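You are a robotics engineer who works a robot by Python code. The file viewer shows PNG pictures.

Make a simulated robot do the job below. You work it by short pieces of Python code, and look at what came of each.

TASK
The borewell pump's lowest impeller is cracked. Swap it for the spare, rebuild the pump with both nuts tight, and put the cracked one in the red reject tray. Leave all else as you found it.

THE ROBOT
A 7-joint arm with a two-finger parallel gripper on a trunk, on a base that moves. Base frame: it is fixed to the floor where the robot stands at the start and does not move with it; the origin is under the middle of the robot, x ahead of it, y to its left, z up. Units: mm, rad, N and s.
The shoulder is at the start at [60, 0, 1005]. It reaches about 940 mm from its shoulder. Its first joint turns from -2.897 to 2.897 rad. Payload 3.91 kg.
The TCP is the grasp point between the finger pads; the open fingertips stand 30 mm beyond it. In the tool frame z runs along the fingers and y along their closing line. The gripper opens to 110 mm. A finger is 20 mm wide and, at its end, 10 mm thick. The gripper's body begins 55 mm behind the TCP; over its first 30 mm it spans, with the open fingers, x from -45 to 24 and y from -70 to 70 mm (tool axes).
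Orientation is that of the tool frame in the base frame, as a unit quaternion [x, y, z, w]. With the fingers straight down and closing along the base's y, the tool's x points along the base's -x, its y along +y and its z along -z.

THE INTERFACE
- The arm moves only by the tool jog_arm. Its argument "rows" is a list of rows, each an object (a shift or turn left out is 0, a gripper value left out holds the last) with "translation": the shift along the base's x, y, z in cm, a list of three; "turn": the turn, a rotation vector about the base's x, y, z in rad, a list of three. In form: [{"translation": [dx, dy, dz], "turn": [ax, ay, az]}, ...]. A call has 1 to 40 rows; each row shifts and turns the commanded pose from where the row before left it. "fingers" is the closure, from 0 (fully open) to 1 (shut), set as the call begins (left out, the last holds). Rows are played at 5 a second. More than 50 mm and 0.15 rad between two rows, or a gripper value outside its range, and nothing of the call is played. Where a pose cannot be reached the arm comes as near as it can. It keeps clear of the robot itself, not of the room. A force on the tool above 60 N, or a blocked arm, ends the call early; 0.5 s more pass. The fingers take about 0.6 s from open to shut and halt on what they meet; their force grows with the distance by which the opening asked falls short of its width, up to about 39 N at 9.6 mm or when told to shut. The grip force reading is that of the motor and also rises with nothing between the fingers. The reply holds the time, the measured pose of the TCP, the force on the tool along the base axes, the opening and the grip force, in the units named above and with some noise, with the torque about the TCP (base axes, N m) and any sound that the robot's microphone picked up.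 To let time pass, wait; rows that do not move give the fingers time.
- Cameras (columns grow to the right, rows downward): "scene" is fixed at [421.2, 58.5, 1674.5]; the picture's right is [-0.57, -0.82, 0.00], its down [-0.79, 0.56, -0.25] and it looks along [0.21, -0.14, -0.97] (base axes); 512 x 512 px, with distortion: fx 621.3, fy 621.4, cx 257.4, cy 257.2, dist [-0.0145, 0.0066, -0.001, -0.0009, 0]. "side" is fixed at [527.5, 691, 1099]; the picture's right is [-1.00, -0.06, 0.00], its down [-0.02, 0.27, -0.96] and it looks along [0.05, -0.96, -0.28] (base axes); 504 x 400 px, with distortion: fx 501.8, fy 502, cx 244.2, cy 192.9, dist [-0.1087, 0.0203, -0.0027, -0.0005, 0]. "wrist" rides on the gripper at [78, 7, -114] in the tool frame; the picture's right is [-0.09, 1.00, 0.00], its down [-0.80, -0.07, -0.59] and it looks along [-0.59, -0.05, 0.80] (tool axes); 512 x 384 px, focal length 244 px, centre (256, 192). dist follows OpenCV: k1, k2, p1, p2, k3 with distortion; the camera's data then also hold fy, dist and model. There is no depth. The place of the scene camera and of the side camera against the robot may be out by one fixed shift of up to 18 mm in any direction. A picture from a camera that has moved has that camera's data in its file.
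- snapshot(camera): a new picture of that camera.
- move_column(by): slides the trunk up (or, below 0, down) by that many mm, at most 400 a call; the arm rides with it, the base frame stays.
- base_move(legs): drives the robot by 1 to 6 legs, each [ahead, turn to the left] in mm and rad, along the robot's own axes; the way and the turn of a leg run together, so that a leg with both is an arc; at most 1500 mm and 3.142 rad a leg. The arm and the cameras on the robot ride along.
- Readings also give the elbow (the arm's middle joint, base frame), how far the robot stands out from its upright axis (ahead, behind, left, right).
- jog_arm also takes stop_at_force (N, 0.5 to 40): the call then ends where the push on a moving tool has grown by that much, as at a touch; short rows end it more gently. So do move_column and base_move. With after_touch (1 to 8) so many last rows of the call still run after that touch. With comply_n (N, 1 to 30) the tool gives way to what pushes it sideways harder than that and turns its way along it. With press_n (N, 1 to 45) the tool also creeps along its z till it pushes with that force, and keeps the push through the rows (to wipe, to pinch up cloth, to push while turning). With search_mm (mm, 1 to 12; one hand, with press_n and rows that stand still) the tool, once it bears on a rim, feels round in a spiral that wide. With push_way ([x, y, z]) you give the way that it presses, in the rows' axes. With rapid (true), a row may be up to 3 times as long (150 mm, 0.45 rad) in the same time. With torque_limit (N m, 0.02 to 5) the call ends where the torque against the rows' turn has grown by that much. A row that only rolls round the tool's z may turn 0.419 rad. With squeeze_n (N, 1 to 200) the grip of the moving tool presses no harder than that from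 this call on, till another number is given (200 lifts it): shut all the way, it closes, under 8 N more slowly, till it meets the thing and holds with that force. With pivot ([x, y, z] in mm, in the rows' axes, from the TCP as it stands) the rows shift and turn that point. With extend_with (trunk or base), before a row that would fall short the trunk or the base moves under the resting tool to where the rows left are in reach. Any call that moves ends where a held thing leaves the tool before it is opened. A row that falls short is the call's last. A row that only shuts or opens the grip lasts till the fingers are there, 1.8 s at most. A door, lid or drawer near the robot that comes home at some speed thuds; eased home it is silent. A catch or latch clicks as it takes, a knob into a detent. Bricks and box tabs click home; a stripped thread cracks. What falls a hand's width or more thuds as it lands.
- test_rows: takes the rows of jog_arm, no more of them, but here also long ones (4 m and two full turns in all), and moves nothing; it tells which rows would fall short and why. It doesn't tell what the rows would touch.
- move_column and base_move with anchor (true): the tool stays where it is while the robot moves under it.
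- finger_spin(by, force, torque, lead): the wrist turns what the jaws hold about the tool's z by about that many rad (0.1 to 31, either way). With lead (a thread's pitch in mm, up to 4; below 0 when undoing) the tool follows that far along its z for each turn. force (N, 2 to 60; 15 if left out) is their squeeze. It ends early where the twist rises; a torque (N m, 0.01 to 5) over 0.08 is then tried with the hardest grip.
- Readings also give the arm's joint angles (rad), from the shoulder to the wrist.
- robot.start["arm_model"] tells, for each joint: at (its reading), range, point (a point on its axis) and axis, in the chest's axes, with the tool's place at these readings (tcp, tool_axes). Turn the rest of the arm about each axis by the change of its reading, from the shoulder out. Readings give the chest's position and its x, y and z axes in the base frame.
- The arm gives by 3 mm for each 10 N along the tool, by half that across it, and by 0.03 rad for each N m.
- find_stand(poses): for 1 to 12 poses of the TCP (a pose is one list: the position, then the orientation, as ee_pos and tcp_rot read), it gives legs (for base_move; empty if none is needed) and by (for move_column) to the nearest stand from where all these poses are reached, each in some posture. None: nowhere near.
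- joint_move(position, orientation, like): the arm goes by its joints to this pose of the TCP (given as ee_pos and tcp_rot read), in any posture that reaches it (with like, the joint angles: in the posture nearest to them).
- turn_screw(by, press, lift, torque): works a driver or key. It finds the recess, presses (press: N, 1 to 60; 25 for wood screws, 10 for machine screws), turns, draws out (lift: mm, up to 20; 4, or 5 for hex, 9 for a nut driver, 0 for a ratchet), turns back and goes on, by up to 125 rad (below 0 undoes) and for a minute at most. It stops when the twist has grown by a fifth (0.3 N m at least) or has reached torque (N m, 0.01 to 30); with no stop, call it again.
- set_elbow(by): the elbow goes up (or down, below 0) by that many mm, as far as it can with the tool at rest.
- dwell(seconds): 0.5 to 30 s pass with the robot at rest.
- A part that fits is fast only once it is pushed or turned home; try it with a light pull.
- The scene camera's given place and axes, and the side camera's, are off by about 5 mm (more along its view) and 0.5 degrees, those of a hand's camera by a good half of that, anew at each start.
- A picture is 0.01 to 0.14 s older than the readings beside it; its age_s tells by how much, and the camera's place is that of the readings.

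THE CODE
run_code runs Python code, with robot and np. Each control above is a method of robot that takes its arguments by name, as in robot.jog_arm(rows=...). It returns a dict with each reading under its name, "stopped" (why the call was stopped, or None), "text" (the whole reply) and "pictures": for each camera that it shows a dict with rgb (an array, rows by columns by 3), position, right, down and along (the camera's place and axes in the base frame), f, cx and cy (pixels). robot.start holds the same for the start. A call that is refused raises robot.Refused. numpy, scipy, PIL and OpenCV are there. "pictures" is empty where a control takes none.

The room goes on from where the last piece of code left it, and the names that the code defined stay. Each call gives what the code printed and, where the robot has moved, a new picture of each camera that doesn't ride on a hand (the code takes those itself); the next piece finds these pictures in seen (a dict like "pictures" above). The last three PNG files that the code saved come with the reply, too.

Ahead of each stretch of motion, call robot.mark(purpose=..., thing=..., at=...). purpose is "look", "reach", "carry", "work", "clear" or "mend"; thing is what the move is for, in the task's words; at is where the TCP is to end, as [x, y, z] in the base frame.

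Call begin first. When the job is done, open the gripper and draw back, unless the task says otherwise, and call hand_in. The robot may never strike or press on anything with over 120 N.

Request:
begin()

```text
The code runs in /workdir/runs/start0.
t: 0.0
ee_pos: [347.1, -222.7, 1016.2]
tcp_rot: [0.0, 1.0, 0.0, 0.0]
ft_force: [0.0, -0.1, -0.4]
ft_torque: [-0.01, -0.02, -0.02]
gripper_width: 109.9
finger_force: 0.1
joint angles: [0.649, 0.035, -0.012, 2.126, 0.0, 0.983, -0.661]
elbow: [99.4, -31.7, 1382.6]
trunk travel left (down, up): [-450.0, 160.0]
robot x, y, heading: [0.5, 0.9, -0.002]
stands out: [404.0, 251.0, 258.0, 293.0]
chest position: [0.8, -0.1, 1005.3]
chest axes: [[1.0, 0.0, 0.0], [0.0, 1.0, 0.0], [0.0, 0.0, 1.0]]
at 0 s; pictures: scene, side
```

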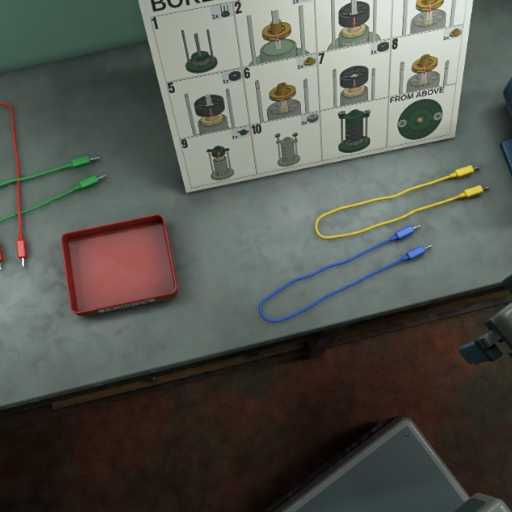

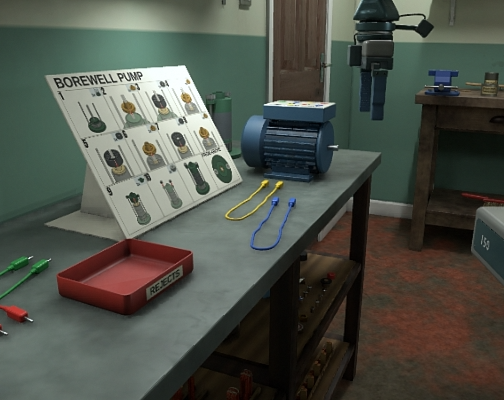

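```python
import numpy as np, cv2, json
from PIL import Image
print({k:(v if k!='pictures' else list(v)) for k,v in robot.start.items()})
def sv(p,name,scale=2,crop=None):
    a=p['rgb'] if isinstance(p,dict) else p
    if crop: a=a[crop[1]:crop[3],crop[0]:crop[2]]
    im=Image.fromarray(a); im=im.resize((int(im.width*scale),int(im.height*scale)),Image.LANCZOS); im.save(name)
r=robot.snapshot(camera='wrist'); print(r['text'])
w=r['pictures']['wrist']; print({k:v for k,v in w.items() if k!='rgb'})
sv(w,'w.png',2)
sv(robot.start['pictures']['scene'],'a.png',3.2,(130,0,490,200))
sv(robot.start['pictures']['side'],'b.png',2.5)
```

```text
{'stopped': None, 'text': 't: 0.0\nee_pos: [347.1, -222.7, 1016.2]\ntcp_rot: [0.0, 1.0, 0.0, 0.0]\nft_force: [0.0, -0.1, -0.4]\nft_torque: [-0.01, -0.02, -0.02]\ngripper_width: 109.9\nfinger_force: 0.1\njoint angles: [0.649, 0.035, -0.012, 2.126, 0.0, 0.983, -0.661]\nelbow: [99.4, -31.7, 1382.6]\ntrunk travel left (down, up): [-450.0, 160.0]\nrobot x, y, heading: [0.5, 0.9, -0.002]\nstands out: [404.0, 251.0, 258.0, 293.0]\nchest position: [0.8, -0.1, 1005.3]\nchest axes: [[1.0, 0.0, 0.0], [0.0, 1.0, 0.0], [0.0, 0.0, 1.0]]', 't': 0.0, 'ee_pos': [347.1, -222.7, 1016.2], 'tcp_rot': [0.0, 1.0, 0.0, 0.0], 'ft_force': [0.0, -0.1, -0.4], 'ft_torque': [-0.01, -0.02, -0.02], 'gripper_width': 109.9, 'finger_force': 0.1, 'joint angles': [0.649, 0.035, -0.012, 2.126, 0.0, 0.983, -0.661], 'elbow': [99.4, -31.7, 1382.6], 'trunk travel left (down, up)': [-450.0, 160.0], 'robot x, y, heading': [0.5, 0.9, -0.002], 'stands out': [404.0, 251.0, 258.0, 293.0], 'chest position': [0.8, -0.1, 1005.3], 'chest axes': [[1.0, 0.0, 0.0], [0.0, 1.0, 0.0], [0.0, 0.0, 1.0]], 'pictures': ['scene', 'wrist', 'side'], 'arm_model': {'at': [0.64926, 0.03421, -0.01257, 2.12564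, 0.00052, 0.98175, -0.66235], 'range': [[-2.86234, 2.86234], [-1.46608, 2.05949], [-2.56563, 2.56563], [0.03491, 2.56563], [-2.86234, 2.86234], [-2.00713, 2.00713], [-3.00197, 3.00197]], 'point': [[60.0, 0.0, -159.9], [60.0, 0.0, 0.1], [63.1, -2.4, 114.0], [100.2, -31.1, 378.5], [190.2, -101.3, 347.7], [346.2, -222.9, 215.5], [346.2, -222.9, 145.5]], 'axis': [[0.0, 0.0, -1.0], [0.6047, 0.7965, 0.0], [0.0273, -0.0207, 0.9994], [0.6146, 0.7888, -0.0004], [0.6557, -0.5112, -0.5556], [0.6149, 0.7886, 0.0], [-0.0001, 0.0001, -1.0]], 'slides': [False, False, False, False, False, False, False], 'tcp': [346.2, -222.9, 10.5], 'tool_axes': [[-1.0, -0.0001, 0.0001], [-0.0001, 1.0, 0.0001], [-0.0001, 0.0001, -1.0]]}}
taken
{'position': array([ 269.5, -217.2, 1128.7]), 'right': array([ 8.830e-02,  9.961e-01, -7.000e-04]), 'down': array([ 0.8016, -0.0706,  0.5937]), 'along': array([ 0.5913, -0.0529, -0.8047]), 'f': 244.2, 'cx': 256.0, 'cy': 192.0, 'age_s': 0.018}
at 0 s; pictures: w.png, a.png, b.png
```

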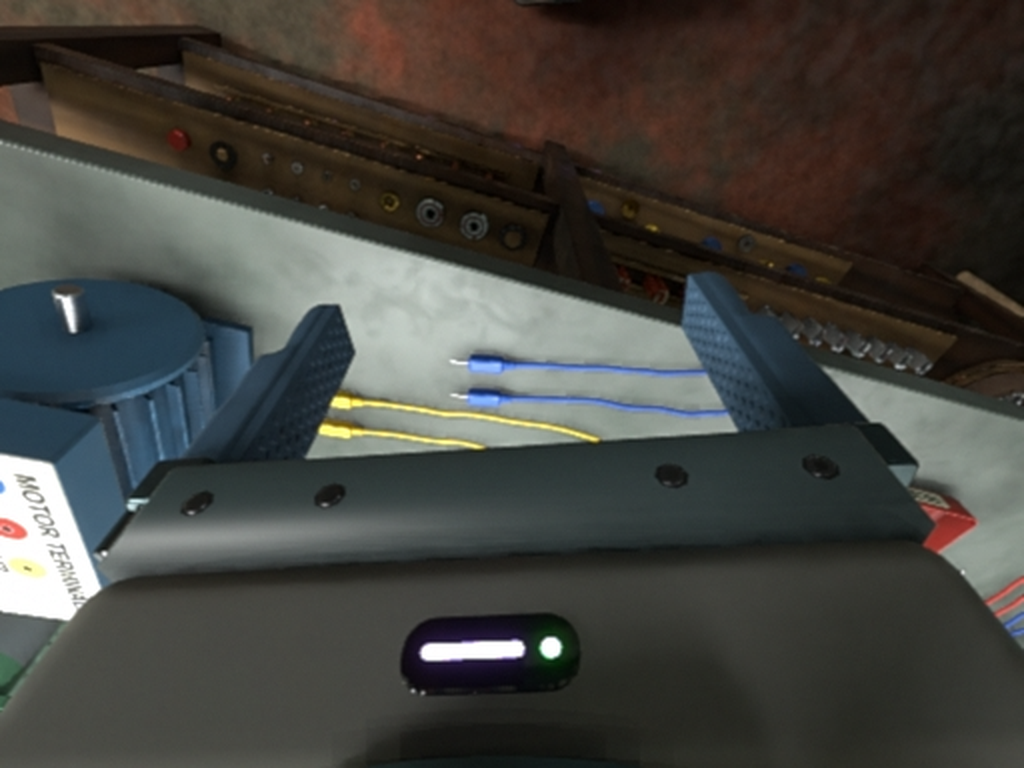

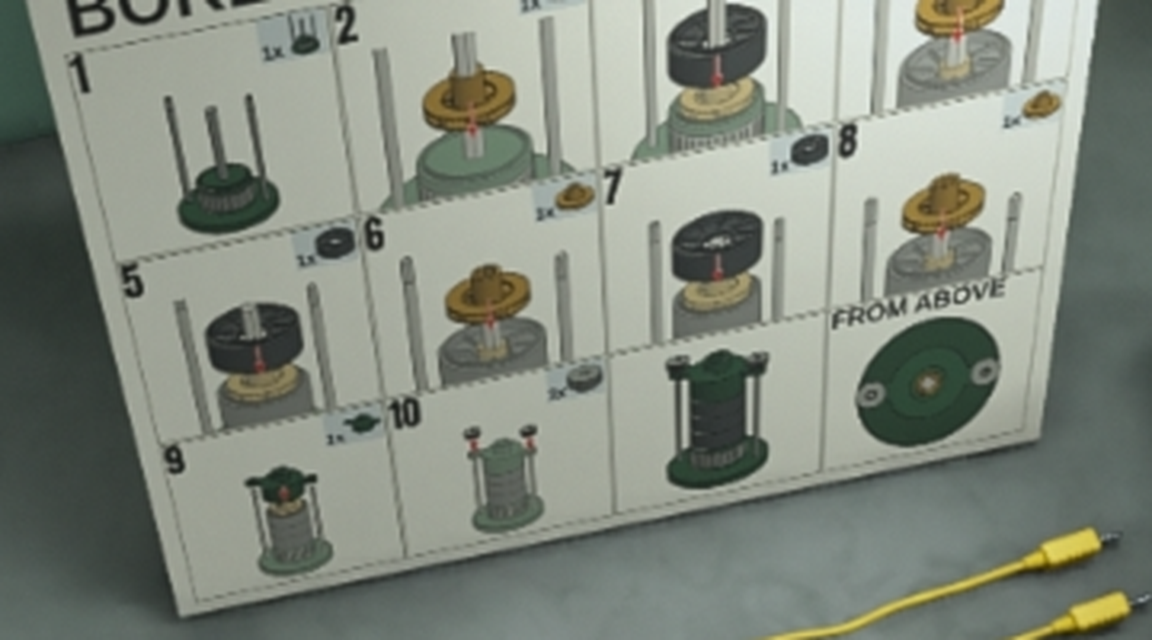

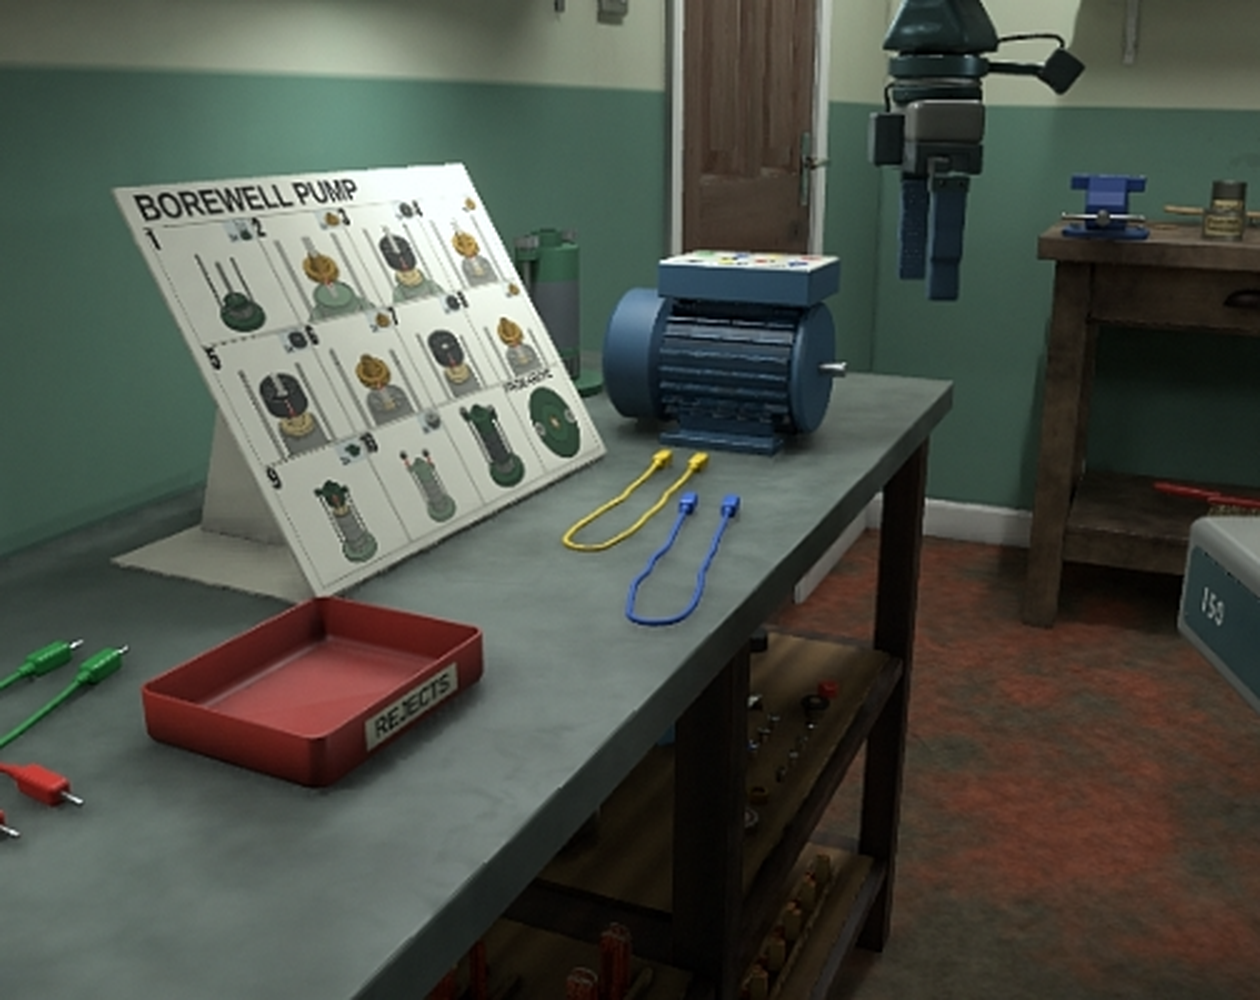

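```python
P=robot.start['pictures']
for c in P: print(c,{k:v for k,v in P[c].items() if k!='rgb'})
def K(p): return np.array([[p['f'],0,p['cx']],[0,p.get('fy',p['f']),p['cy']],[0,0,1.]])
def Rc(p): return np.array([p['right'],p['down'],p['along']]).T
def ray(p,u,v):
    d=np.array(p.get('dist',[0,0,0,0,0]),float)
    n=cv2.undistortPoints(np.array([[[u,v]]],float),K(p),d)[0,0]
    r=Rc(p)@np.array([n[0],n[1],1]); return np.array(p['position'],float), r/np.linalg.norm(r)
def onz(p,u,v,z):
    o,r=ray(p,u,v); return o+r*(z-o[2])/r[2]
def proj(p,X):
    X=np.atleast_2d(np.array(X,float)); c=(X-np.array(p['position']))@Rc(p)
    d=np.array(p.get('dist',[0,0,0,0,0]),float)
    return cv2.projectPoints(c,np.zeros(3),np.zeros(3),K(p),d)[0][:,0]
def tri(*obs):
    A=np.zeros((3,3));b=np.zeros(3);rs=[]
    for p,u,v in obs:
        o,r=ray(p,u,v);M=np.eye(3)-np.outer(r,r);A+=M;b+=M@o;rs.append((o,M))
    X=np.linalg.solve(A,b); return X.round(1),[round(float(np.linalg.norm(M@(X-o))),1) for o,M in rs]
S=P['scene'];D=P['side']
print('poster bl',tri((S,185.5,192.5),(D,127,239)))
print('poster br',tri((S,455,137),(D,242.5,182)))
print('blue plug1',tri((S,405,233),(D,275,201)))
print('blue plug2',tri((S,416,252),(D,292,202)))
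print('yellow',tri((S,464,173),(D,265,183)), tri((S,475,191),(D,279,184.5)))
print('tray corner',tri((S,178,291),(D,193,252)),tri((S,73,314),(D,128,296)))
sv(D,'b.png',7,(180,70,360,200))
sv(w,'w.png',5,(0,200,140,384))
```

```text
scene {'position': array([ 421.2,   58.5, 1674.5]), 'right': array([-0.5738, -0.819 ,  0.    ]), 'down': array([-0.7924,  0.5552, -0.2527]), 'along': array([ 0.207 , -0.145 , -0.9675]), 'f': 621.3, 'cx': 257.4, 'cy': 257.2, 'fy': 621.4, 'dist': array([-0.0145,  0.0066, -0.001 , -0.0009,  0.    ]), 'model': 'radial', 'age_s': 0.111}
wrist {'position': array([ 269.5, -217.2, 1128.7]), 'right': array([ 8.830e-02,  9.961e-01, -7.000e-04]), 'down': array([ 0.8016, -0.0706,  0.5937]), 'along': array([ 0.5913, -0.0529, -0.8047]), 'f': 244.2, 'cx': 256.0, 'cy': 192.0, 'age_s': 0.018}
side {'position': array([ 527.5,  691. , 1099. ]), 'right': array([-0.9984, -0.0559,  0.    ]), 'down': array([-0.0154,  0.2748, -0.9614]), 'along': array([ 0.0538, -0.9599, -0.2752]), 'f': 501.8, 'cx': 244.2, 'cy': 192.9, 'fy': 502.0, 'dist': array([-0.1087,  0.0203, -0.0027, -0.0005,  0.    ]), 'model': 'radial', 'age_s': 0.091}
poster bl (array([752.1, -40.5, 808.8]), [3.4, 3.4])
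poster br (array([ 591.9, -428.7,  803.7]), [2.3, 2.3])
blue plug1 (array([ 516.4, -269.1,  807.5]), [3.4, 3.4])
blue plug2 (array([ 483.6, -264.1,  807.6]), [2.4, 2.4])
yellow (array([ 538.6, -398.9,  809.9]), [3.2, 3.2]) (array([ 507.3, -394.9,  808. ]), [3.2, 3.2])
tray corner (array([630.4,  50. , 827.7]), [4.4, 4.4]) (array([685.2, 186.5, 828.7]), [3.6, 3.6])
at 0 s; pictures: b.png, w.png
```

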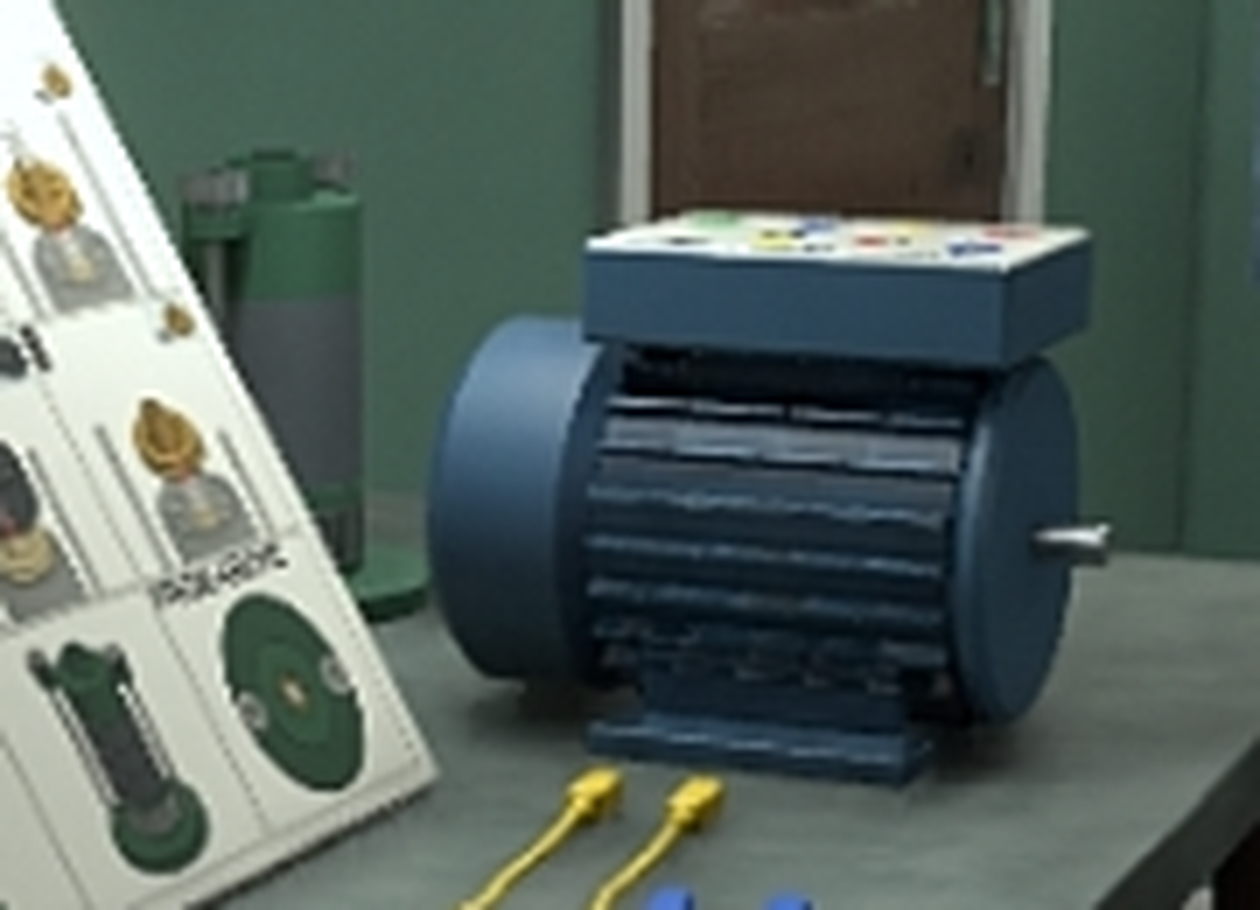

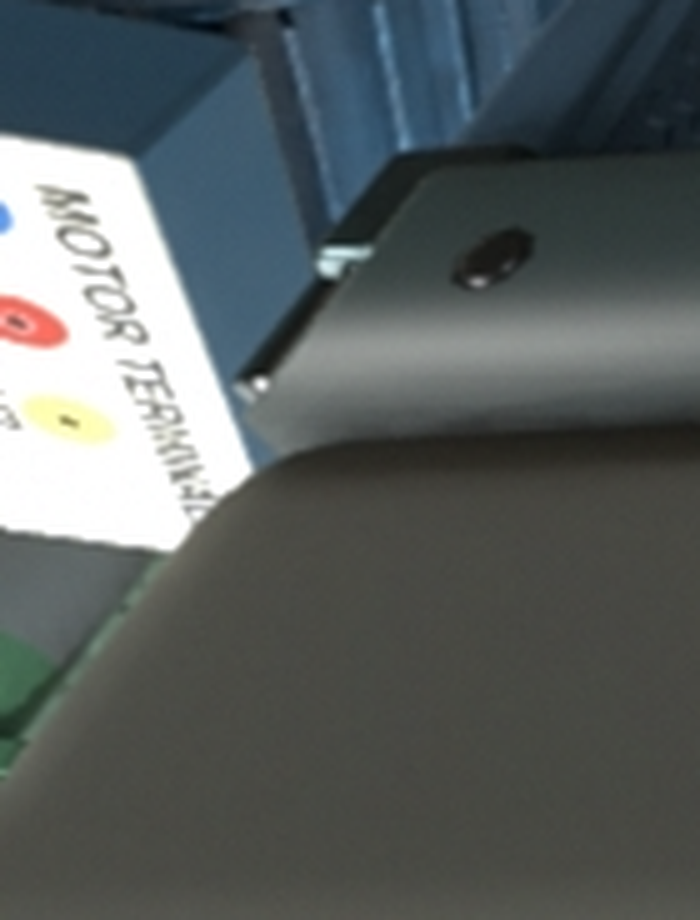

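```python
zb=803
def q(u,v): return (180+u/7-0.43,70+v/7-0.43)
print('pump base',onz(D,*q(300,580),zb+12), onz(D,*q(385,620),zb))
print('motor foot',onz(D,*q(587,750),zb),onz(D,*q(900,785),zb),onz(D,*q(935,755),zb))
print('bench corner',onz(D,381,152,zb),onz(D,141,399,zb),onz(D,340,149,zb))
print('edge scene',onz(S,0,405,zb),onz(S,256,339,zb),onz(S,500,280,zb))
print('wrist edge',onz(w,0,70,zb),onz(w,256,140,zb),onz(w,510,208,zb))
print('tray',[onz(S,u,v,828).round() for u,v in [(62,235),(163,216),(178,291),(73,314)]])
print('poster feet',onz(D,44,224,zb), onz(D,127,239,zb),onz(D,242,182,zb))
print('robot base',onz(S,405,418,350),onz(S,405,418,400))
# pump top
o,r=ray(D,*q(270,150)); 
for y in [-600,-700,-750,-800,-900]: print(o+r*(y-o[1])/r[1])
o,r=ray(D,184,65.5); 
for y in [-300,-400,-450]: print('poster tr',o+r*(y-o[1])/r[1])
print('motor box',tri((D,*q(1003,268)),(w,27,232)))
print('pump from wrist',ray(w,0,335))
```

```text
pump base [ 668.83595357 -716.42392677  815.        ] [ 632.52576227 -696.32750331  803.        ]
motor foot [ 546.93625394 -485.84375713  803.        ] [ 441.98383172 -444.06057223  803.        ] [ 427.21324667 -485.58231499  803.        ]
bench corner [ 196.63654088 -812.78427514  803.        ] [639.61592586 329.13164285 803.        ] [ 316.04968068 -851.69833595  803.        ]
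edge scene [638.33304395 336.27275836 803.        ] [511.68434979  -2.4866404  803.        ] [ 379.21695964 -338.79332687  803.        ]
wrist edge [ 298.57918986 -531.44383078  803.        ] [ 416.62535177 -230.44540211  803.        ] [582.08565119 198.58781675 803.        ]
tray [array([788., 141., 828.]), array([730.,   7., 828.]), array([626.,  50., 828.]), array([682., 186., 828.])]
poster feet [ 930.85560632 -118.56930157  803.        ] [760.86253051 -57.58464344 803.        ] [ 595.59819255 -432.84072194  803.        ]
robot base [ 247.56403763 -192.85616078  350.        ] [ 254.1188116  -183.36744199  400.        ]
[ 666.35569921 -600.          997.73699605]
[ 677.11136918 -700.          989.89323122]
[ 682.48920416 -750.          985.9713488 ]
[ 687.86703914 -800.          982.04946639]
[ 698.6227091  -900.          974.20570156]
poster tr [ 700.18601992 -300.         1070.24909524]
poster tr [ 717.61145079 -400.         1067.34789396]
poster tr [ 726.32416622 -450.         1065.89729331]
motor box (array([ 413.6, -440.3,  972.8]), [2.3, 2.3])
pump from wrist (array([ 269.5, -217.2, 1128.7]), array([ 0.61958022, -0.72859043, -0.29202113]))
at 0 s; pictures: none, as the robot has not moved
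```

```python
print(tri((S,405,419),(D,480,208)))
for z in [400,450,500,550,600]:
    print(z,onz(S,405,418,z).round(),onz(S,283,511,z).round(),onz(S,470,497,z).round(),onz(D,480,208,z).round())
print('far bench leg',onz(D,416,250,0),'bench leg',onz(D,349,380,0),'skirting',onz(D,372,214,0),onz(D,410,219,0),onz(D,320,240,0))
n=np.array([0.933,-0.360]);n/=np.linalg.norm(n);a=np.array([-n[1],n[0]]);e0=np.array([511.7,-2.5])
def B(X): X=np.array(X)[:2]-e0; return np.array([X@n,X@a]).round()
for nm,X in dict(leg=onz(D,349,380,0),far=onz(D,416,250,0),sk1=onz(D,372,214,0),sk2=onz(D,410,219,0),sk3=onz(D,320,240,0),robot=[0,0],pump=[669,-716],back=onz(S,0,72,zb),back2=onz(S,140,45,zb)).items(): print(nm,B(X))
sv(S,'a.png',2)
sv(D,'b.png',4,(300,130,504,400))
```

```text
(array([258.8, -71.8, 865.1]), [59.7, 59.7])
400 [ 254. -183.  400.] [253. 116. 400.] [  65. -194.  400.] [ -452. -1547.   400.]
450 [ 261. -174.  450.] [259. 114. 450.] [  79. -184.  450.] [ -382. -1387.   450.]
500 [ 267. -164.  500.] [266. 112. 500.] [  93. -174.  500.] [ -312. -1227.   500.]
550 [ 274. -155.  550.] [273. 110. 550.] [ 107. -165.  550.] [ -242. -1067.   550.]
600 [ 280. -145.  600.] [279. 107. 600.] [ 121. -155.  600.] [-172. -907.  600.]
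far bench leg [ -311.54166846 -2002.4961264      0.        ] bench leg [ 244.36408608 -792.55913135    0.        ] skirting [ -178.80232589 -2655.54925307     0.        ] [ -420.2297135  -2557.61636259     0.        ] [  229.79952325 -2140.07079095     0.        ]
leg [  35. -833.]
far [  -48. -2162.]
sk1 [  311. -2724.]
sk2 [   50. -2719.]
sk3 [  506. -2096.]
robot [-478. -182.]
pump [ 404. -609.]
back [504. 291.]
back2 [499.  67.]
at 0 s; pictures: a.png, b.png
```

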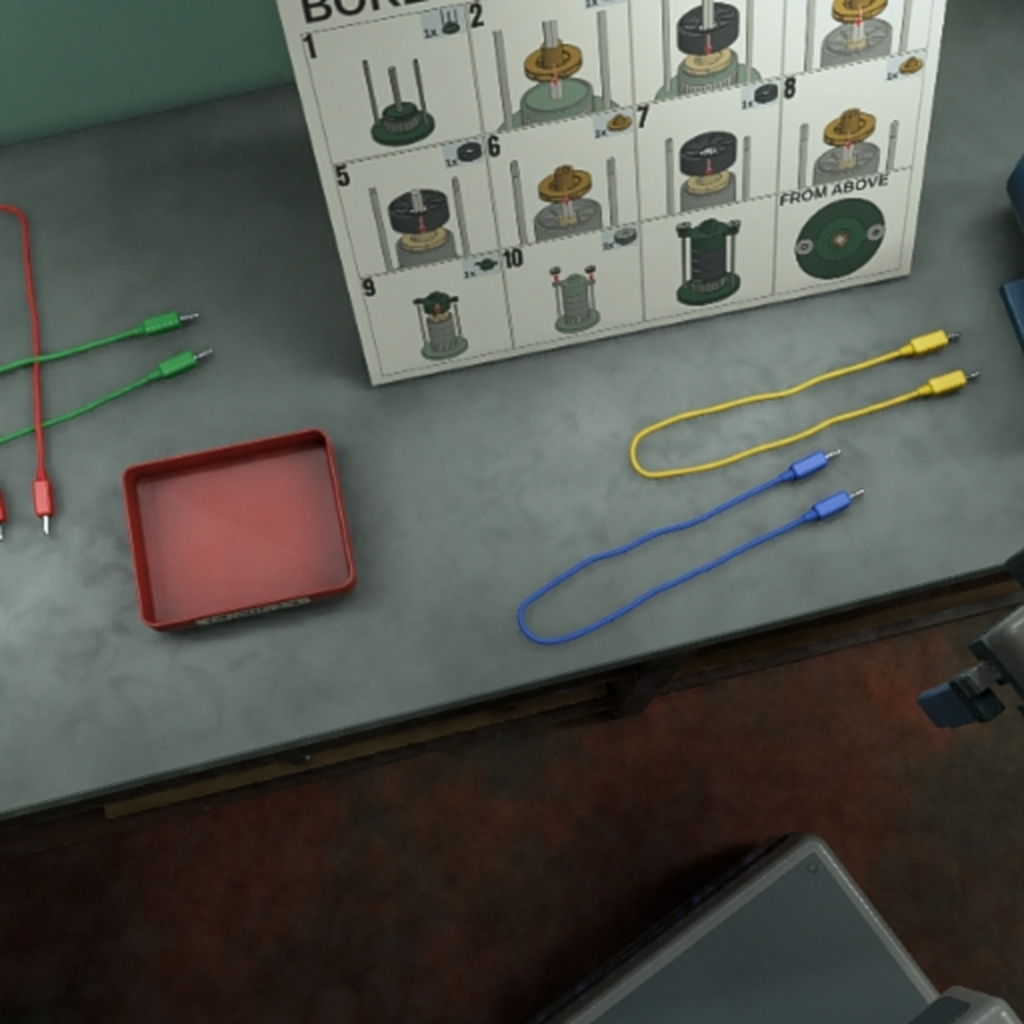

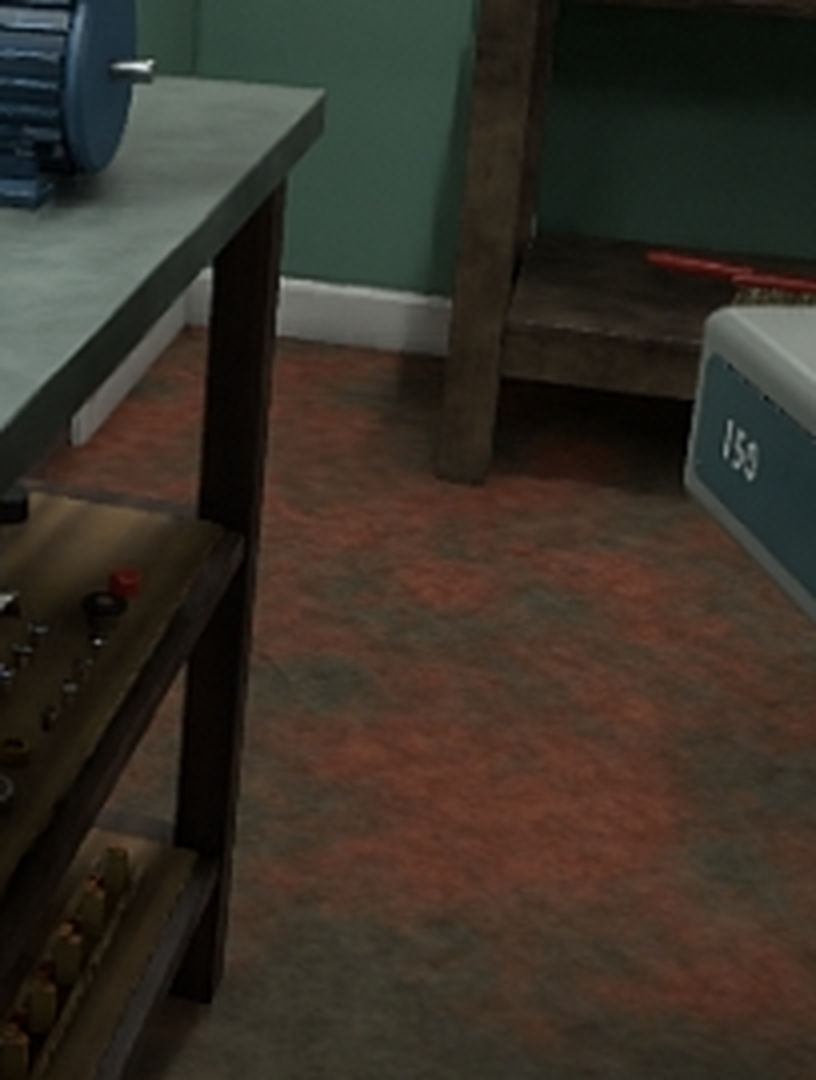

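```python
from scipy.spatial.transform import Rotation as Rot
def W(d,al,z=None):
    X=e0+d*n+al*a
    return X if z is None else np.array([X[0],X[1],z])
hb=np.arctan2(n[1],n[0])
def sim(legs,x=0.5,y=0.9,h=-0.002):
    worst=-1e9
    for L,t in legs:
        for i in range(100):
            h+=t/200; x+=L/100*np.cos(h); y+=L/100*np.sin(h); h+=t/200
            for cx_,cy_ in [(255,258),(255,-258),(-251,258),(-251,-258)]:
                c=np.array([x+cx_*np.cos(h)-cy_*np.sin(h),y+cx_*np.sin(h)+cy_*np.cos(h)])
                worst=max(worst,(c-e0)@n)
    return x,y,h,B([x,y]),worst
Rr=160
legs=[[0,hb-np.pi/2+0.002],[478-Rr,0],[Rr*np.pi/2,np.pi/2],[12,0]]
print(legs,sim(legs))
x,y,h,_,_=sim(legs)
end=[x+347*np.cos(h)+223*np.sin(h),y+347*np.sin(h)-223*np.cos(h),1136]
robot.mark(purpose='reach',thing='borewell pump',at=[float(v) for v in end])
r=robot.move_column(by=120);print(r['text'])
r=robot.base_move(legs=[[float(u),float(v)] for u,v in legs]);print(r['text'])
w1=robot.snapshot(camera='wrist')['pictures']['wrist'];sv(w1,'w.png',2)
```

```text
[[0, np.float64(-1.9370470501386772)], [318, 0], [251.32741228718345, 1.5707963267948966], [12, 0]] (np.float64(-11.102541144401258), np.float64(-506.97352704593976), np.float64(-0.3682507233437832), array([-306., -659.]), np.float64(-44.97249664415617))
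t: 2.0
ee_pos: [345.4, -223.0, 1135.3]
tcp_rot: [0.0, 1.0, 0.0, 0.0]
ft_force: [0.0, -0.7, 0.1]
ft_torque: [0.03, 0.0, -0.02]
gripper_width: 109.9
finger_force: 0.2
joint angles: [0.644, 0.035, -0.017, 2.126, 0.0, 0.983, -0.661]
elbow: [99.4, -30.8, 1502.1]
trunk travel left (down, up): [-570.0, 40.0]
robot x, y, heading: [0.5, 0.9, -0.002]
stands out: [404.0, 251.0, 258.0, 293.0]
chest position: [0.6, 0.5, 1125.2]
chest axes: [[1.0, 0.0, 0.0], [0.0, 1.0, -0.0001], [0.0, 0.0001, 1.0]]
t: 13.3
ee_pos: [265.3, -821.3, 1135.9]
tcp_rot: [0.159, 0.987, 0.0, 0.0]
ft_force: [0.2, -0.1, 0.2]
ft_torque: [0.01, 0.0, 0.02]
gripper_width: 109.9
finger_force: 0.1
joint angles: [0.644, 0.033, -0.017, 2.126, 0.0, 0.983, -0.663]
elbow: [94.5, -563.3, 1503.5]
trunk travel left (down, up): [-570.0, 40.0]
robot x, y, heading: [4.7, -504.6, -0.318]
stands out: [404.0, 255.0, 258.0, 293.0]
chest position: [7.9, -502.6, 1125.2]
chest axes: [[0.9496, -0.3135, 0.0003], [0.3135, 0.9496, 0.0001], [-0.0003, 0.0, 1.0]]
cut short: leg 3
at 13 s; pictures: scene, side, w.png
```

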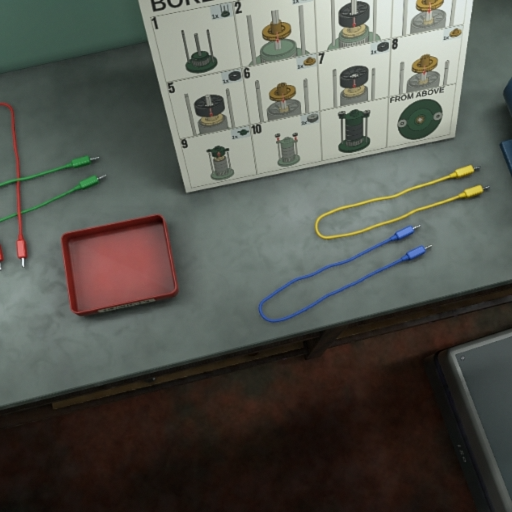

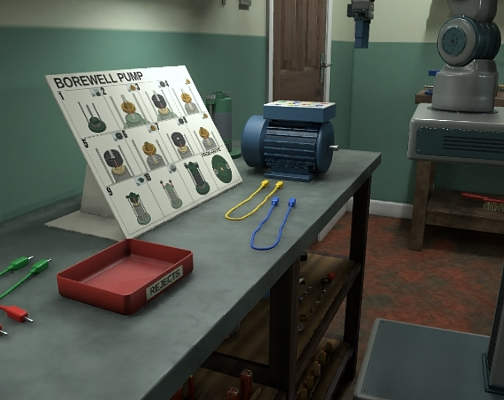

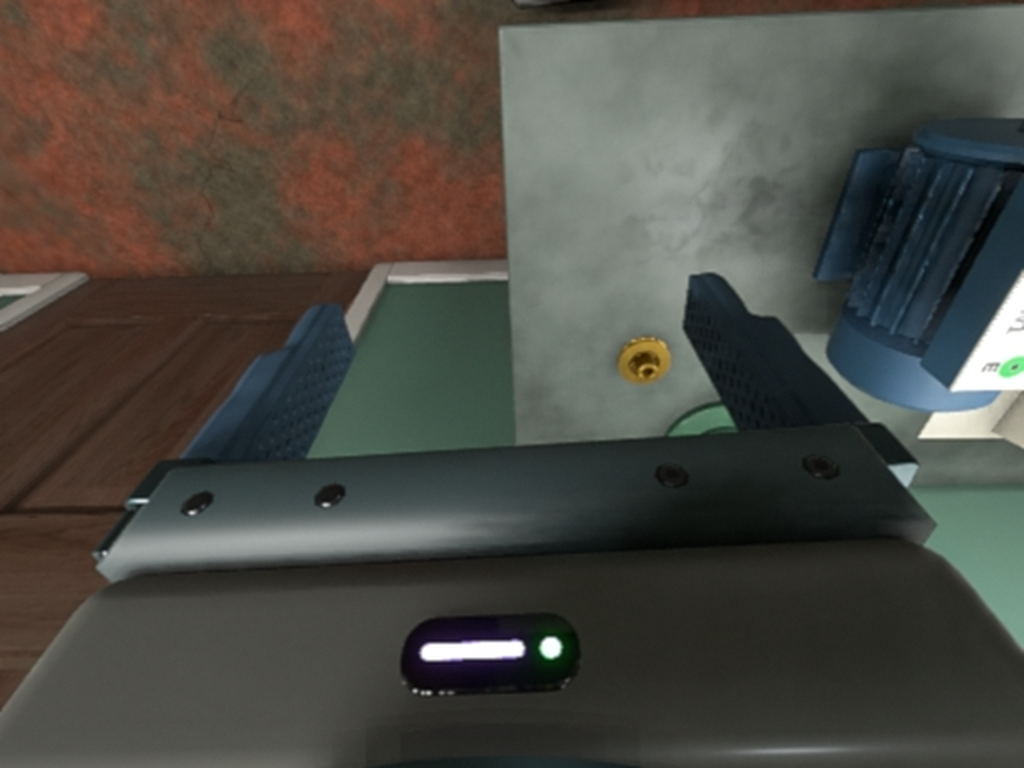

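```python
print(r['stopped'],[k for k in r])
print({k:v for k,v in w1.items() if k!='rgb'})
print('spare',onz(w1,322,179,zb+6),B(onz(w1,322,179,zb+6)))
print('corner',B(onz(w1,250,14,zb)),B(onz(w1,257,220,zb)),B(onz(w1,510,3,zb)))
print('motor foot',B(onz(w1,428,75,zb)),B(onz(w1,407,139,zb)))
print('pump front',B(onz(w1,356,202,zb+12)))
print('wall',B(onz(w1,490,244,zb)))
print(B(r['robot x, y, heading'][:2]),B(r['ee_pos']))
sv(w1,'w.png',8,(280,140,400,230))
```

```text
None ['stopped', 'text', 't', 'ee_pos', 'tcp_rot', 'ft_force', 'ft_torque', 'gripper_width', 'finger_force', 'joint angles', 'elbow', 'trunk travel left (down, up)', 'robot x, y, heading', 'stands out', 'chest position', 'chest axes', 'cut short', 'pictures']
{'position': array([ 194.6, -791.8, 1248.6]), 'right': array([ 3.968e-01,  9.179e-01, -9.000e-04]), 'down': array([ 0.7387, -0.3188,  0.5939]), 'along': array([ 0.5449, -0.2364, -0.8045]), 'f': 244.2, 'cx': 256.0, 'cy': 192.0, 'age_s': 0.04}
spare [ 516.70431449 -776.73996723  809.        ] [ 283. -721.]
corner [  -9. -860.] [ 403. -865.] [  -7. -484.]
motor foot [  85. -567.] [ 200. -564.]
pump front [ 345. -638.]
wall [ 515. -243.]
[-292. -651.] [  65. -853.]
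at 13 s; pictures: w.png
```

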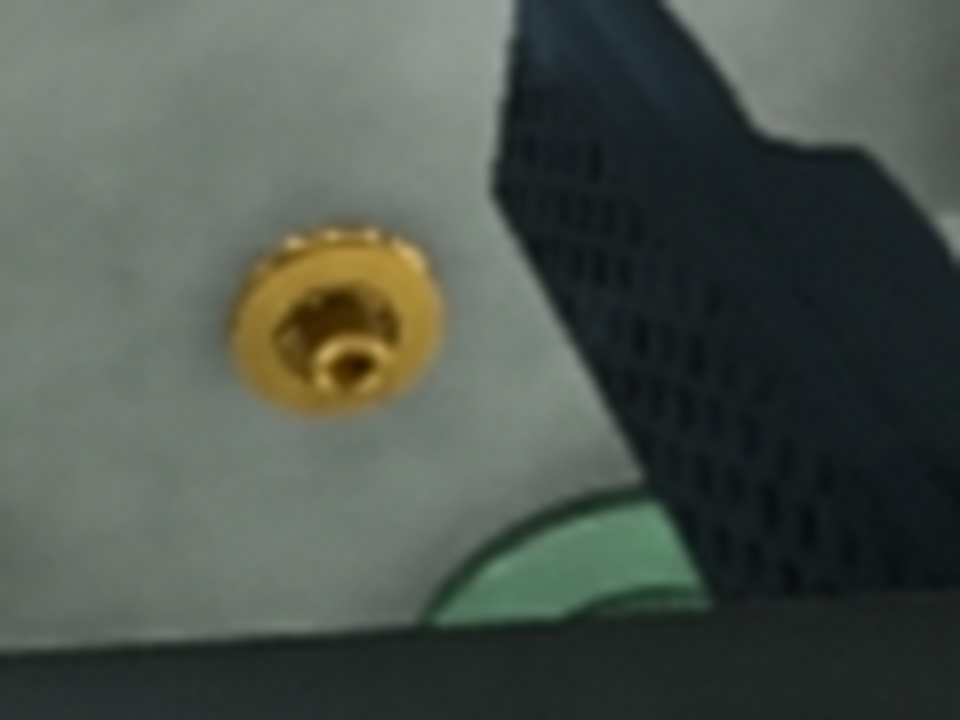

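```python
R0=Rot.from_quat([0,1,0,0])
def ori(yaw): return Rot.from_rotvec([0,0,yaw])*R0
st={'r':r}
def pos(): return np.array(st['r']['ee_pos'],float)
def rot(): return Rot.from_quat(st['r']['tcp_rot'])
def yaw_now():
    y=rot().apply([0,1,0]); return np.arctan2(-y[0],y[1])
def brief(r):
    print('t',r['t'],'p',r['ee_pos'],'B',B(r['ee_pos']),'q',r['tcp_rot'],'F',r['ft_force'],'T',r['ft_torque'],'w',r['gripper_width'],'gf',r['finger_force'],'stop',r['stopped'])
    base={'stopped','text','t','ee_pos','tcp_rot','ft_force','ft_torque','gripper_width','finger_force','joint angles','elbow','trunk travel left (down, up)','robot x, y, heading','stands out','chest position','chest axes','pictures'}
    ex={k:v for k,v in r.items() if k not in base}
    if ex: print('   ',ex)
def jog(rows,**kw):
    r=robot.jog_arm(rows=rows,**kw); st['r']=r; brief(r); return r
def mkrows(pts,Rs):
    return [{'translation':[float(v) for v in (pts[i+1]-pts[i])/10],'turn':[float(v) for v in (Rs[i+1]*Rs[i].inv()).as_rotvec()]} for i in range(len(pts)-1)]
def path(way,R1=None,step=35,rstep=0.12,blend=30,p0=None,Ra=None,turn=(0,1)):
    p0=pos() if p0 is None else p0; Ra=rot() if Ra is None else Ra
    R1=Ra if R1 is None else R1
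    V=[p0]+[np.array(v,float) for v in way]
    pts=[V[0]]
    for i in range(1,len(V)-1):
        d0=V[i]-V[i-1];d1=V[i+1]-V[i];l0=np.linalg.norm(d0);l1=np.linalg.norm(d1)
        b0=min(blend,l0*0.5);b1=min(blend,l1*0.5)
        A_=V[i]-d0/max(l0,1e-6)*b0;C_=V[i]+d1/max(l1,1e-6)*b1
        for t in np.linspace(0,1,12): pts.append((1-t)**2*A_+2*t*(1-t)*V[i]+t*t*C_)
    pts.append(V[-1]);pts=np.array(pts)
    s=np.r_[0,np.cumsum(np.linalg.norm(np.diff(pts,axis=0),axis=1))];L=s[-1]
    rv=(R1*Ra.inv()).as_rotvec();ang=np.linalg.norm(rv)/(turn[1]-turn[0])
    N=max(1,int(np.ceil(max(L/step,ang/rstep))))
    wts=np.ones(N) if N<2 else np.r_[0.5,np.ones(N-1),0.5]
    u=np.r_[0,np.cumsum(wts)/wts.sum()]
    Q=np.array([np.interp(u*L,s,pts[:,k]) for k in range(3)]).T
    ur=np.clip((u-turn[0])/(turn[1]-turn[0]),0,1)
    return mkrows(Q,[Rot.from_rotvec(rv*t)*Ra for t in ur])
def go(way,R1=None,step=35,blend=30,turn=(0,1),**kw): return jog(path(way,R1,step=step,blend=blend,turn=turn),**kw)
def mark(pu,th,at): robot.mark(purpose=pu,thing=th,at=[float(v) for v in at])
pics={}
def snap(name,save=True,scale=2,crop=None):
    r=robot.snapshot(camera='wrist');p=r['pictures']['wrist'];p['tcp']=pos();p['R']=rot();pics[name]=p
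    if save: sv(p,name+'.png',scale,crop)
    return p
pics['w1']=w1
T1=W(290,-690,1095)
print(robot.test_rows(rows=path([T1,W(410,-620,1080)],ori(hb)))['text'])
mark('reach','nuts of the pump',T1)
go([T1],ori(hb)); snap('w2')
```

```text
every row is in reach
t 16.4 p [533.1, -751.8, 1096.6] B [ 290. -691.] q [0.182, 0.983, -0.002, 0.001] F [0.0, -0.1, 0.3] T [-0.01, 0.0, -0.04] w 109.9 gf 0.1 stop None
    {"joints allow a turn about the tool's z of": [3.84, -3.665]}
at 16 s; pictures: scene, side, w2.png
```

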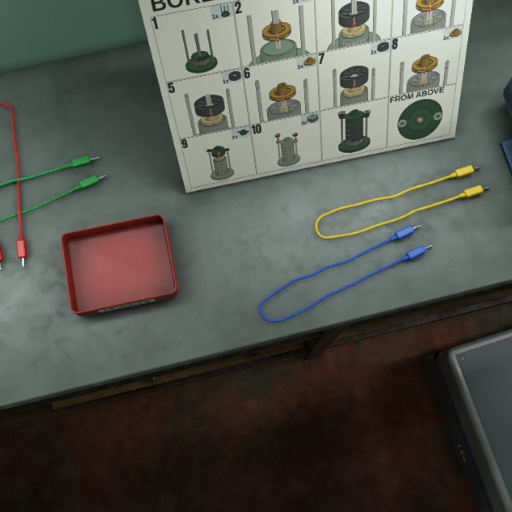

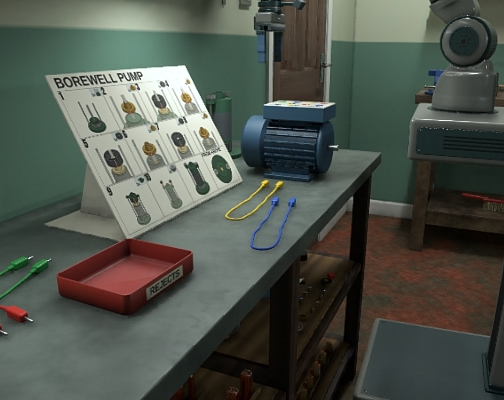

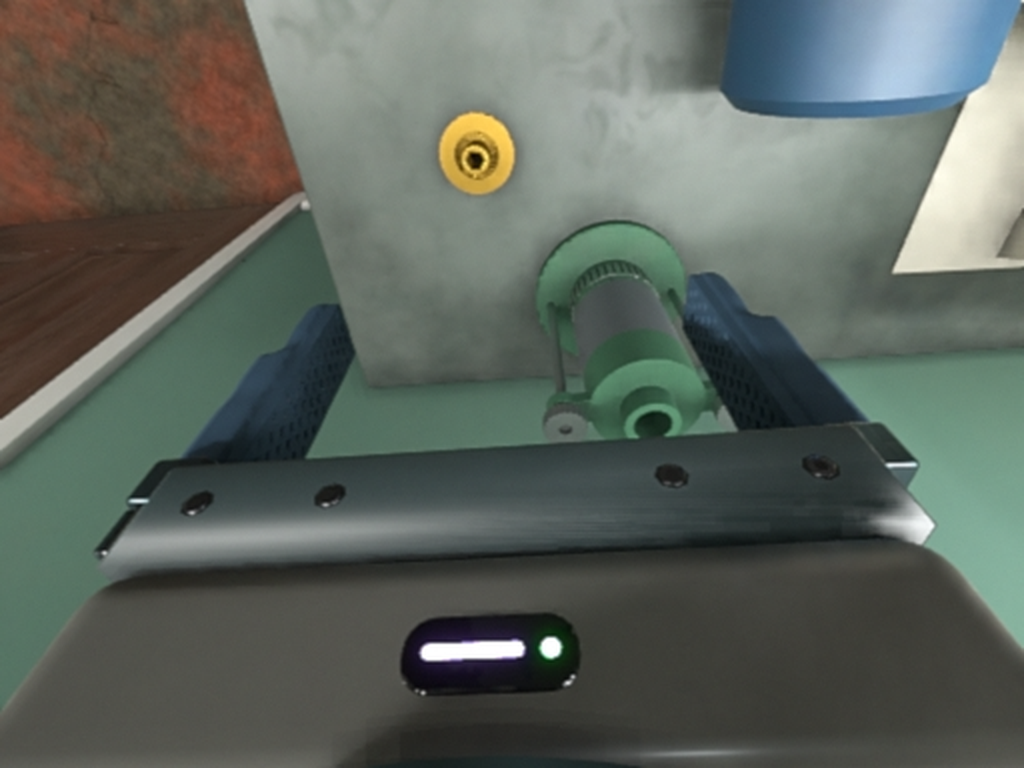

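```python
w2=pics['w2']
def avg(name,nn=6):
    ps=[robot.snapshot(camera='wrist')['pictures']['wrist'] for i in range(nn)]
    p=dict(ps[-1]);p['rgb']=np.mean([q_['rgb'].astype(float) for q_ in ps],0).round().astype(np.uint8)
    for k in ['position','right','down','along']: p[k]=np.mean([q_[k] for q_ in ps],0)
    p['tcp']=pos();p['R']=rot();pics[name]=p
    return p,ps
p,ps=avg('w2');print([q_['position'] for q_ in ps],[float(np.abs(q_['rgb'].astype(float)-ps[0]['rgb']).mean()) for q_ in ps])
w2=p
sv(p,'a.png',8,(255,100,385,230));sv(p,'b.png',16,(213,50,263,102))
print('spare',tri((w1,322,179.5),(w2,238.3,76)))
print('wall',B(onz(w2,185,193,zb)),B(onz(w2,480,177,zb)))
for z in [975,985,995]: print(z,B(onz(w2,282,214,z)),B(onz(w2,326,211,z)))
print('base',B(onz(w2,305,111,zb+12)),B(onz(w2,268,148,zb+12)),B(onz(w2,343,142,zb+12)))
print(tri((w2,326,211),(D,*q(272,152))))
```

```text
[array([ 464.5, -717.1, 1207.8]), array([ 464.5, -717.1, 1207.8]), array([ 464.5, -717.1, 1207.8]), array([ 464.5, -717.1, 1207.8]), array([ 464.5, -717.1, 1207.8]), array([ 464.5, -717.1, 1207.8])] [0.0, 1.7237955729166667, 7.4356740315755205, 2.14249504937066, 5.2398223876953125, 4.592347886827257]
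spare (array([ 523.3, -777.2,  802. ]), [0.4, 0.4])
wall [ 502. -858.] [ 512. -269.]
975 [ 422. -669.] [ 422. -614.]
985 [ 413. -670.] [ 413. -617.]
995 [ 404. -671.] [ 404. -620.]
base [ 348. -618.] [ 408. -681.] [ 408. -550.]
(array([ 677.5, -726.9,  985.4]), [2.4, 2.4])
at 16 s; pictures: a.png, b.png
```

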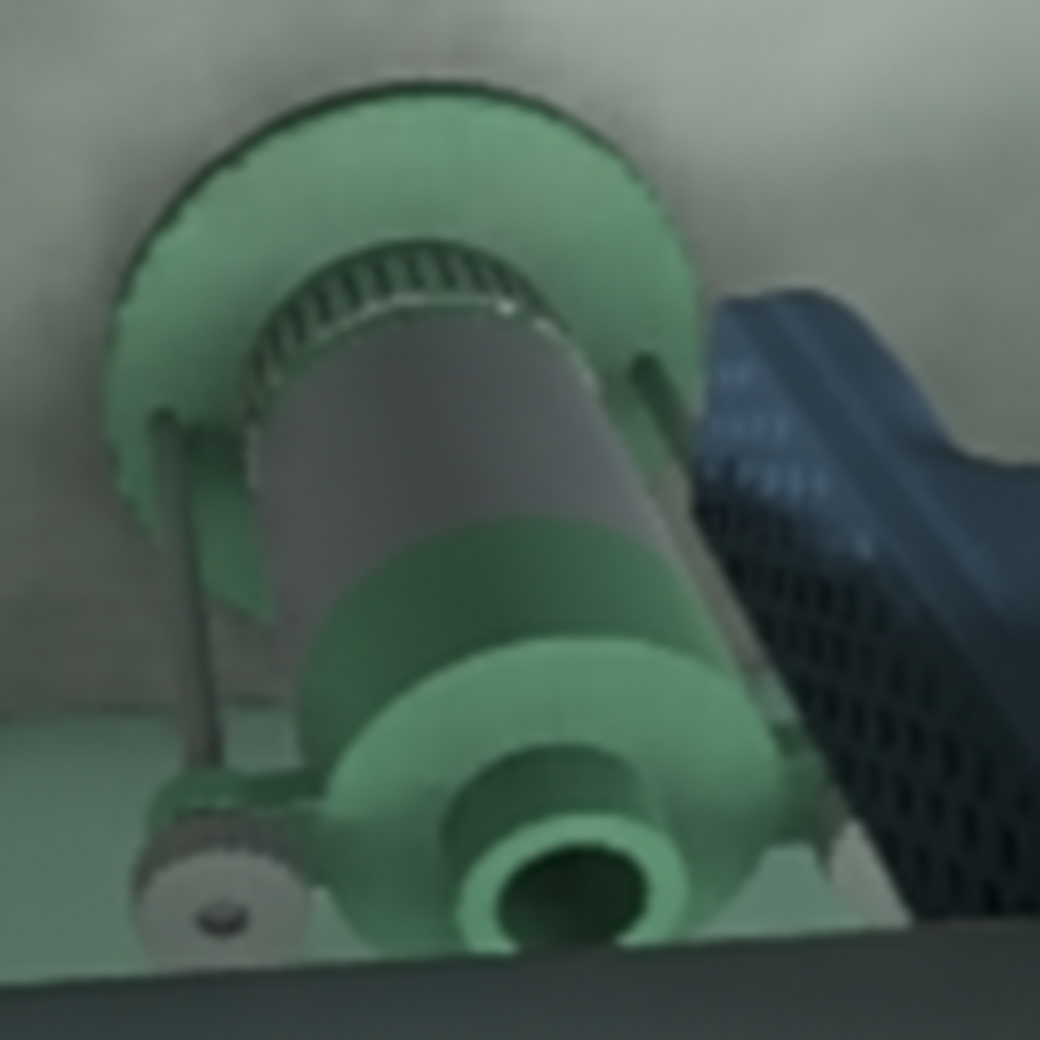

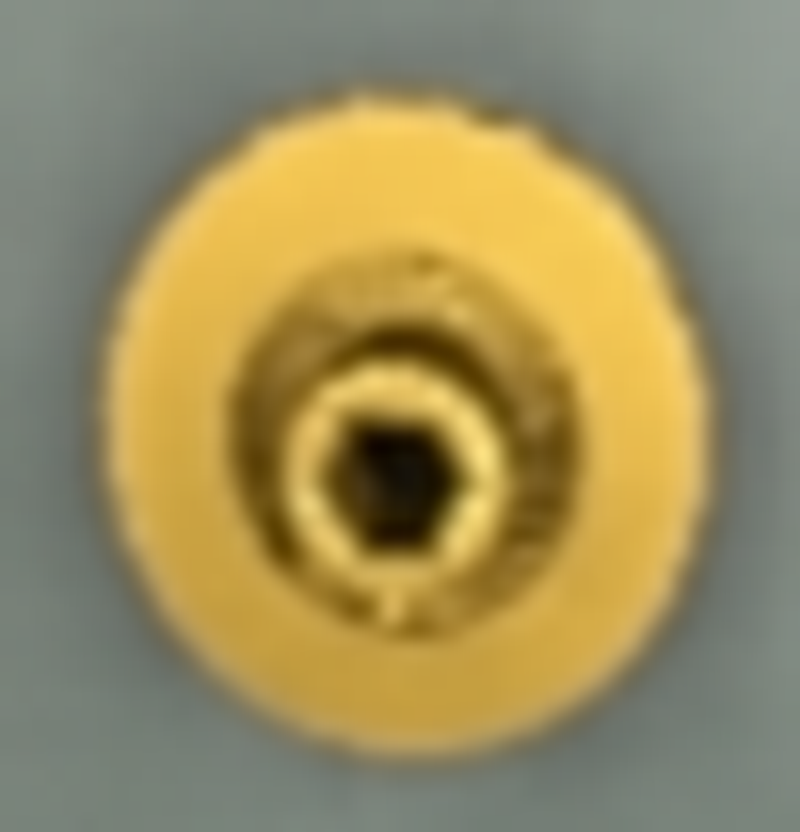

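```python
def toolpt(p,X): return p['tcp']+p['R'].apply(X)
def overlay(p,name,scale,crop,pts=(),lines=()):
    a_=p['rgb'][crop[1]:crop[3],crop[0]:crop[2]]
    im=cv2.resize(a_,None,fx=scale,fy=scale,interpolation=cv2.INTER_CUBIC)
    f=lambda uv:((uv-np.array(crop[:2])+0.5)*scale-0.5)
    for X in pts:
        u=f(proj(p,X)[0]);cv2.drawMarker(im,tuple(int(round(v)) for v in u),(255,0,0),cv2.MARKER_CROSS,11,1)
    for Lx in lines:
        u=f(proj(p,Lx));cv2.polylines(im,[(u*16).round().astype(np.int32)],False,(255,0,255),1,cv2.LINE_AA,4)
    Image.fromarray(im).save(name)
def fingerlines(p,wd):
    out=[]
    for s_ in (-1,1):
        out.append(toolpt(p,[[10,s_*wd/2,-20],[10,s_*wd/2,30],[-10,s_*wd/2,30],[-10,s_*wd/2,-20]]))
        out.append(toolpt(p,[[10,s_*wd/2,30],[10,s_*(wd/2+10),30],[10,s_*(wd/2+10),0]]))
    return out
overlay(w2,'a.png',4,(100,110,420,250),lines=fingerlines(w2,110))
T2=W(411,-668,1050)
mark('reach','first nut',T2)
go([T2],ori(hb),fingers=0.6); p,_=avg('w3',4); sv(p,'w.png',2)
overlay(p,'b.png',6,(190,60,400,230),lines=fingerlines(p,st['r']['gripper_width']))
print(st['r']['joint angles'],st['r']['elbow'])
```

```text
t 17.4 p [559.3, -756.3, 1082.3] B [ 316. -686.] q [0.182, 0.983, 0.0, -0.004] F [-1.8, 0.3, -0.3] T [-0.02, 0.01, -0.02] w 43.5 gf 0.0 stop stopped in row 3: the arm was blocked; the commanded pose is now the measured one
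    {"joints allow a turn about the tool's z of": [3.84, -3.665], 'the forearm leant on something, up to 35 N': '', 'stops so far': 1, 'stopped in row 3': 'the arm was blocked; the commanded pose is now the measured one'}
[0.22, 0.548, 0.134, 1.555, -0.082, 1.056, -0.016] [265.0, -636.9, 1429.0]
at 17 s; pictures: scene, side, a.png, w.png, b.png
```

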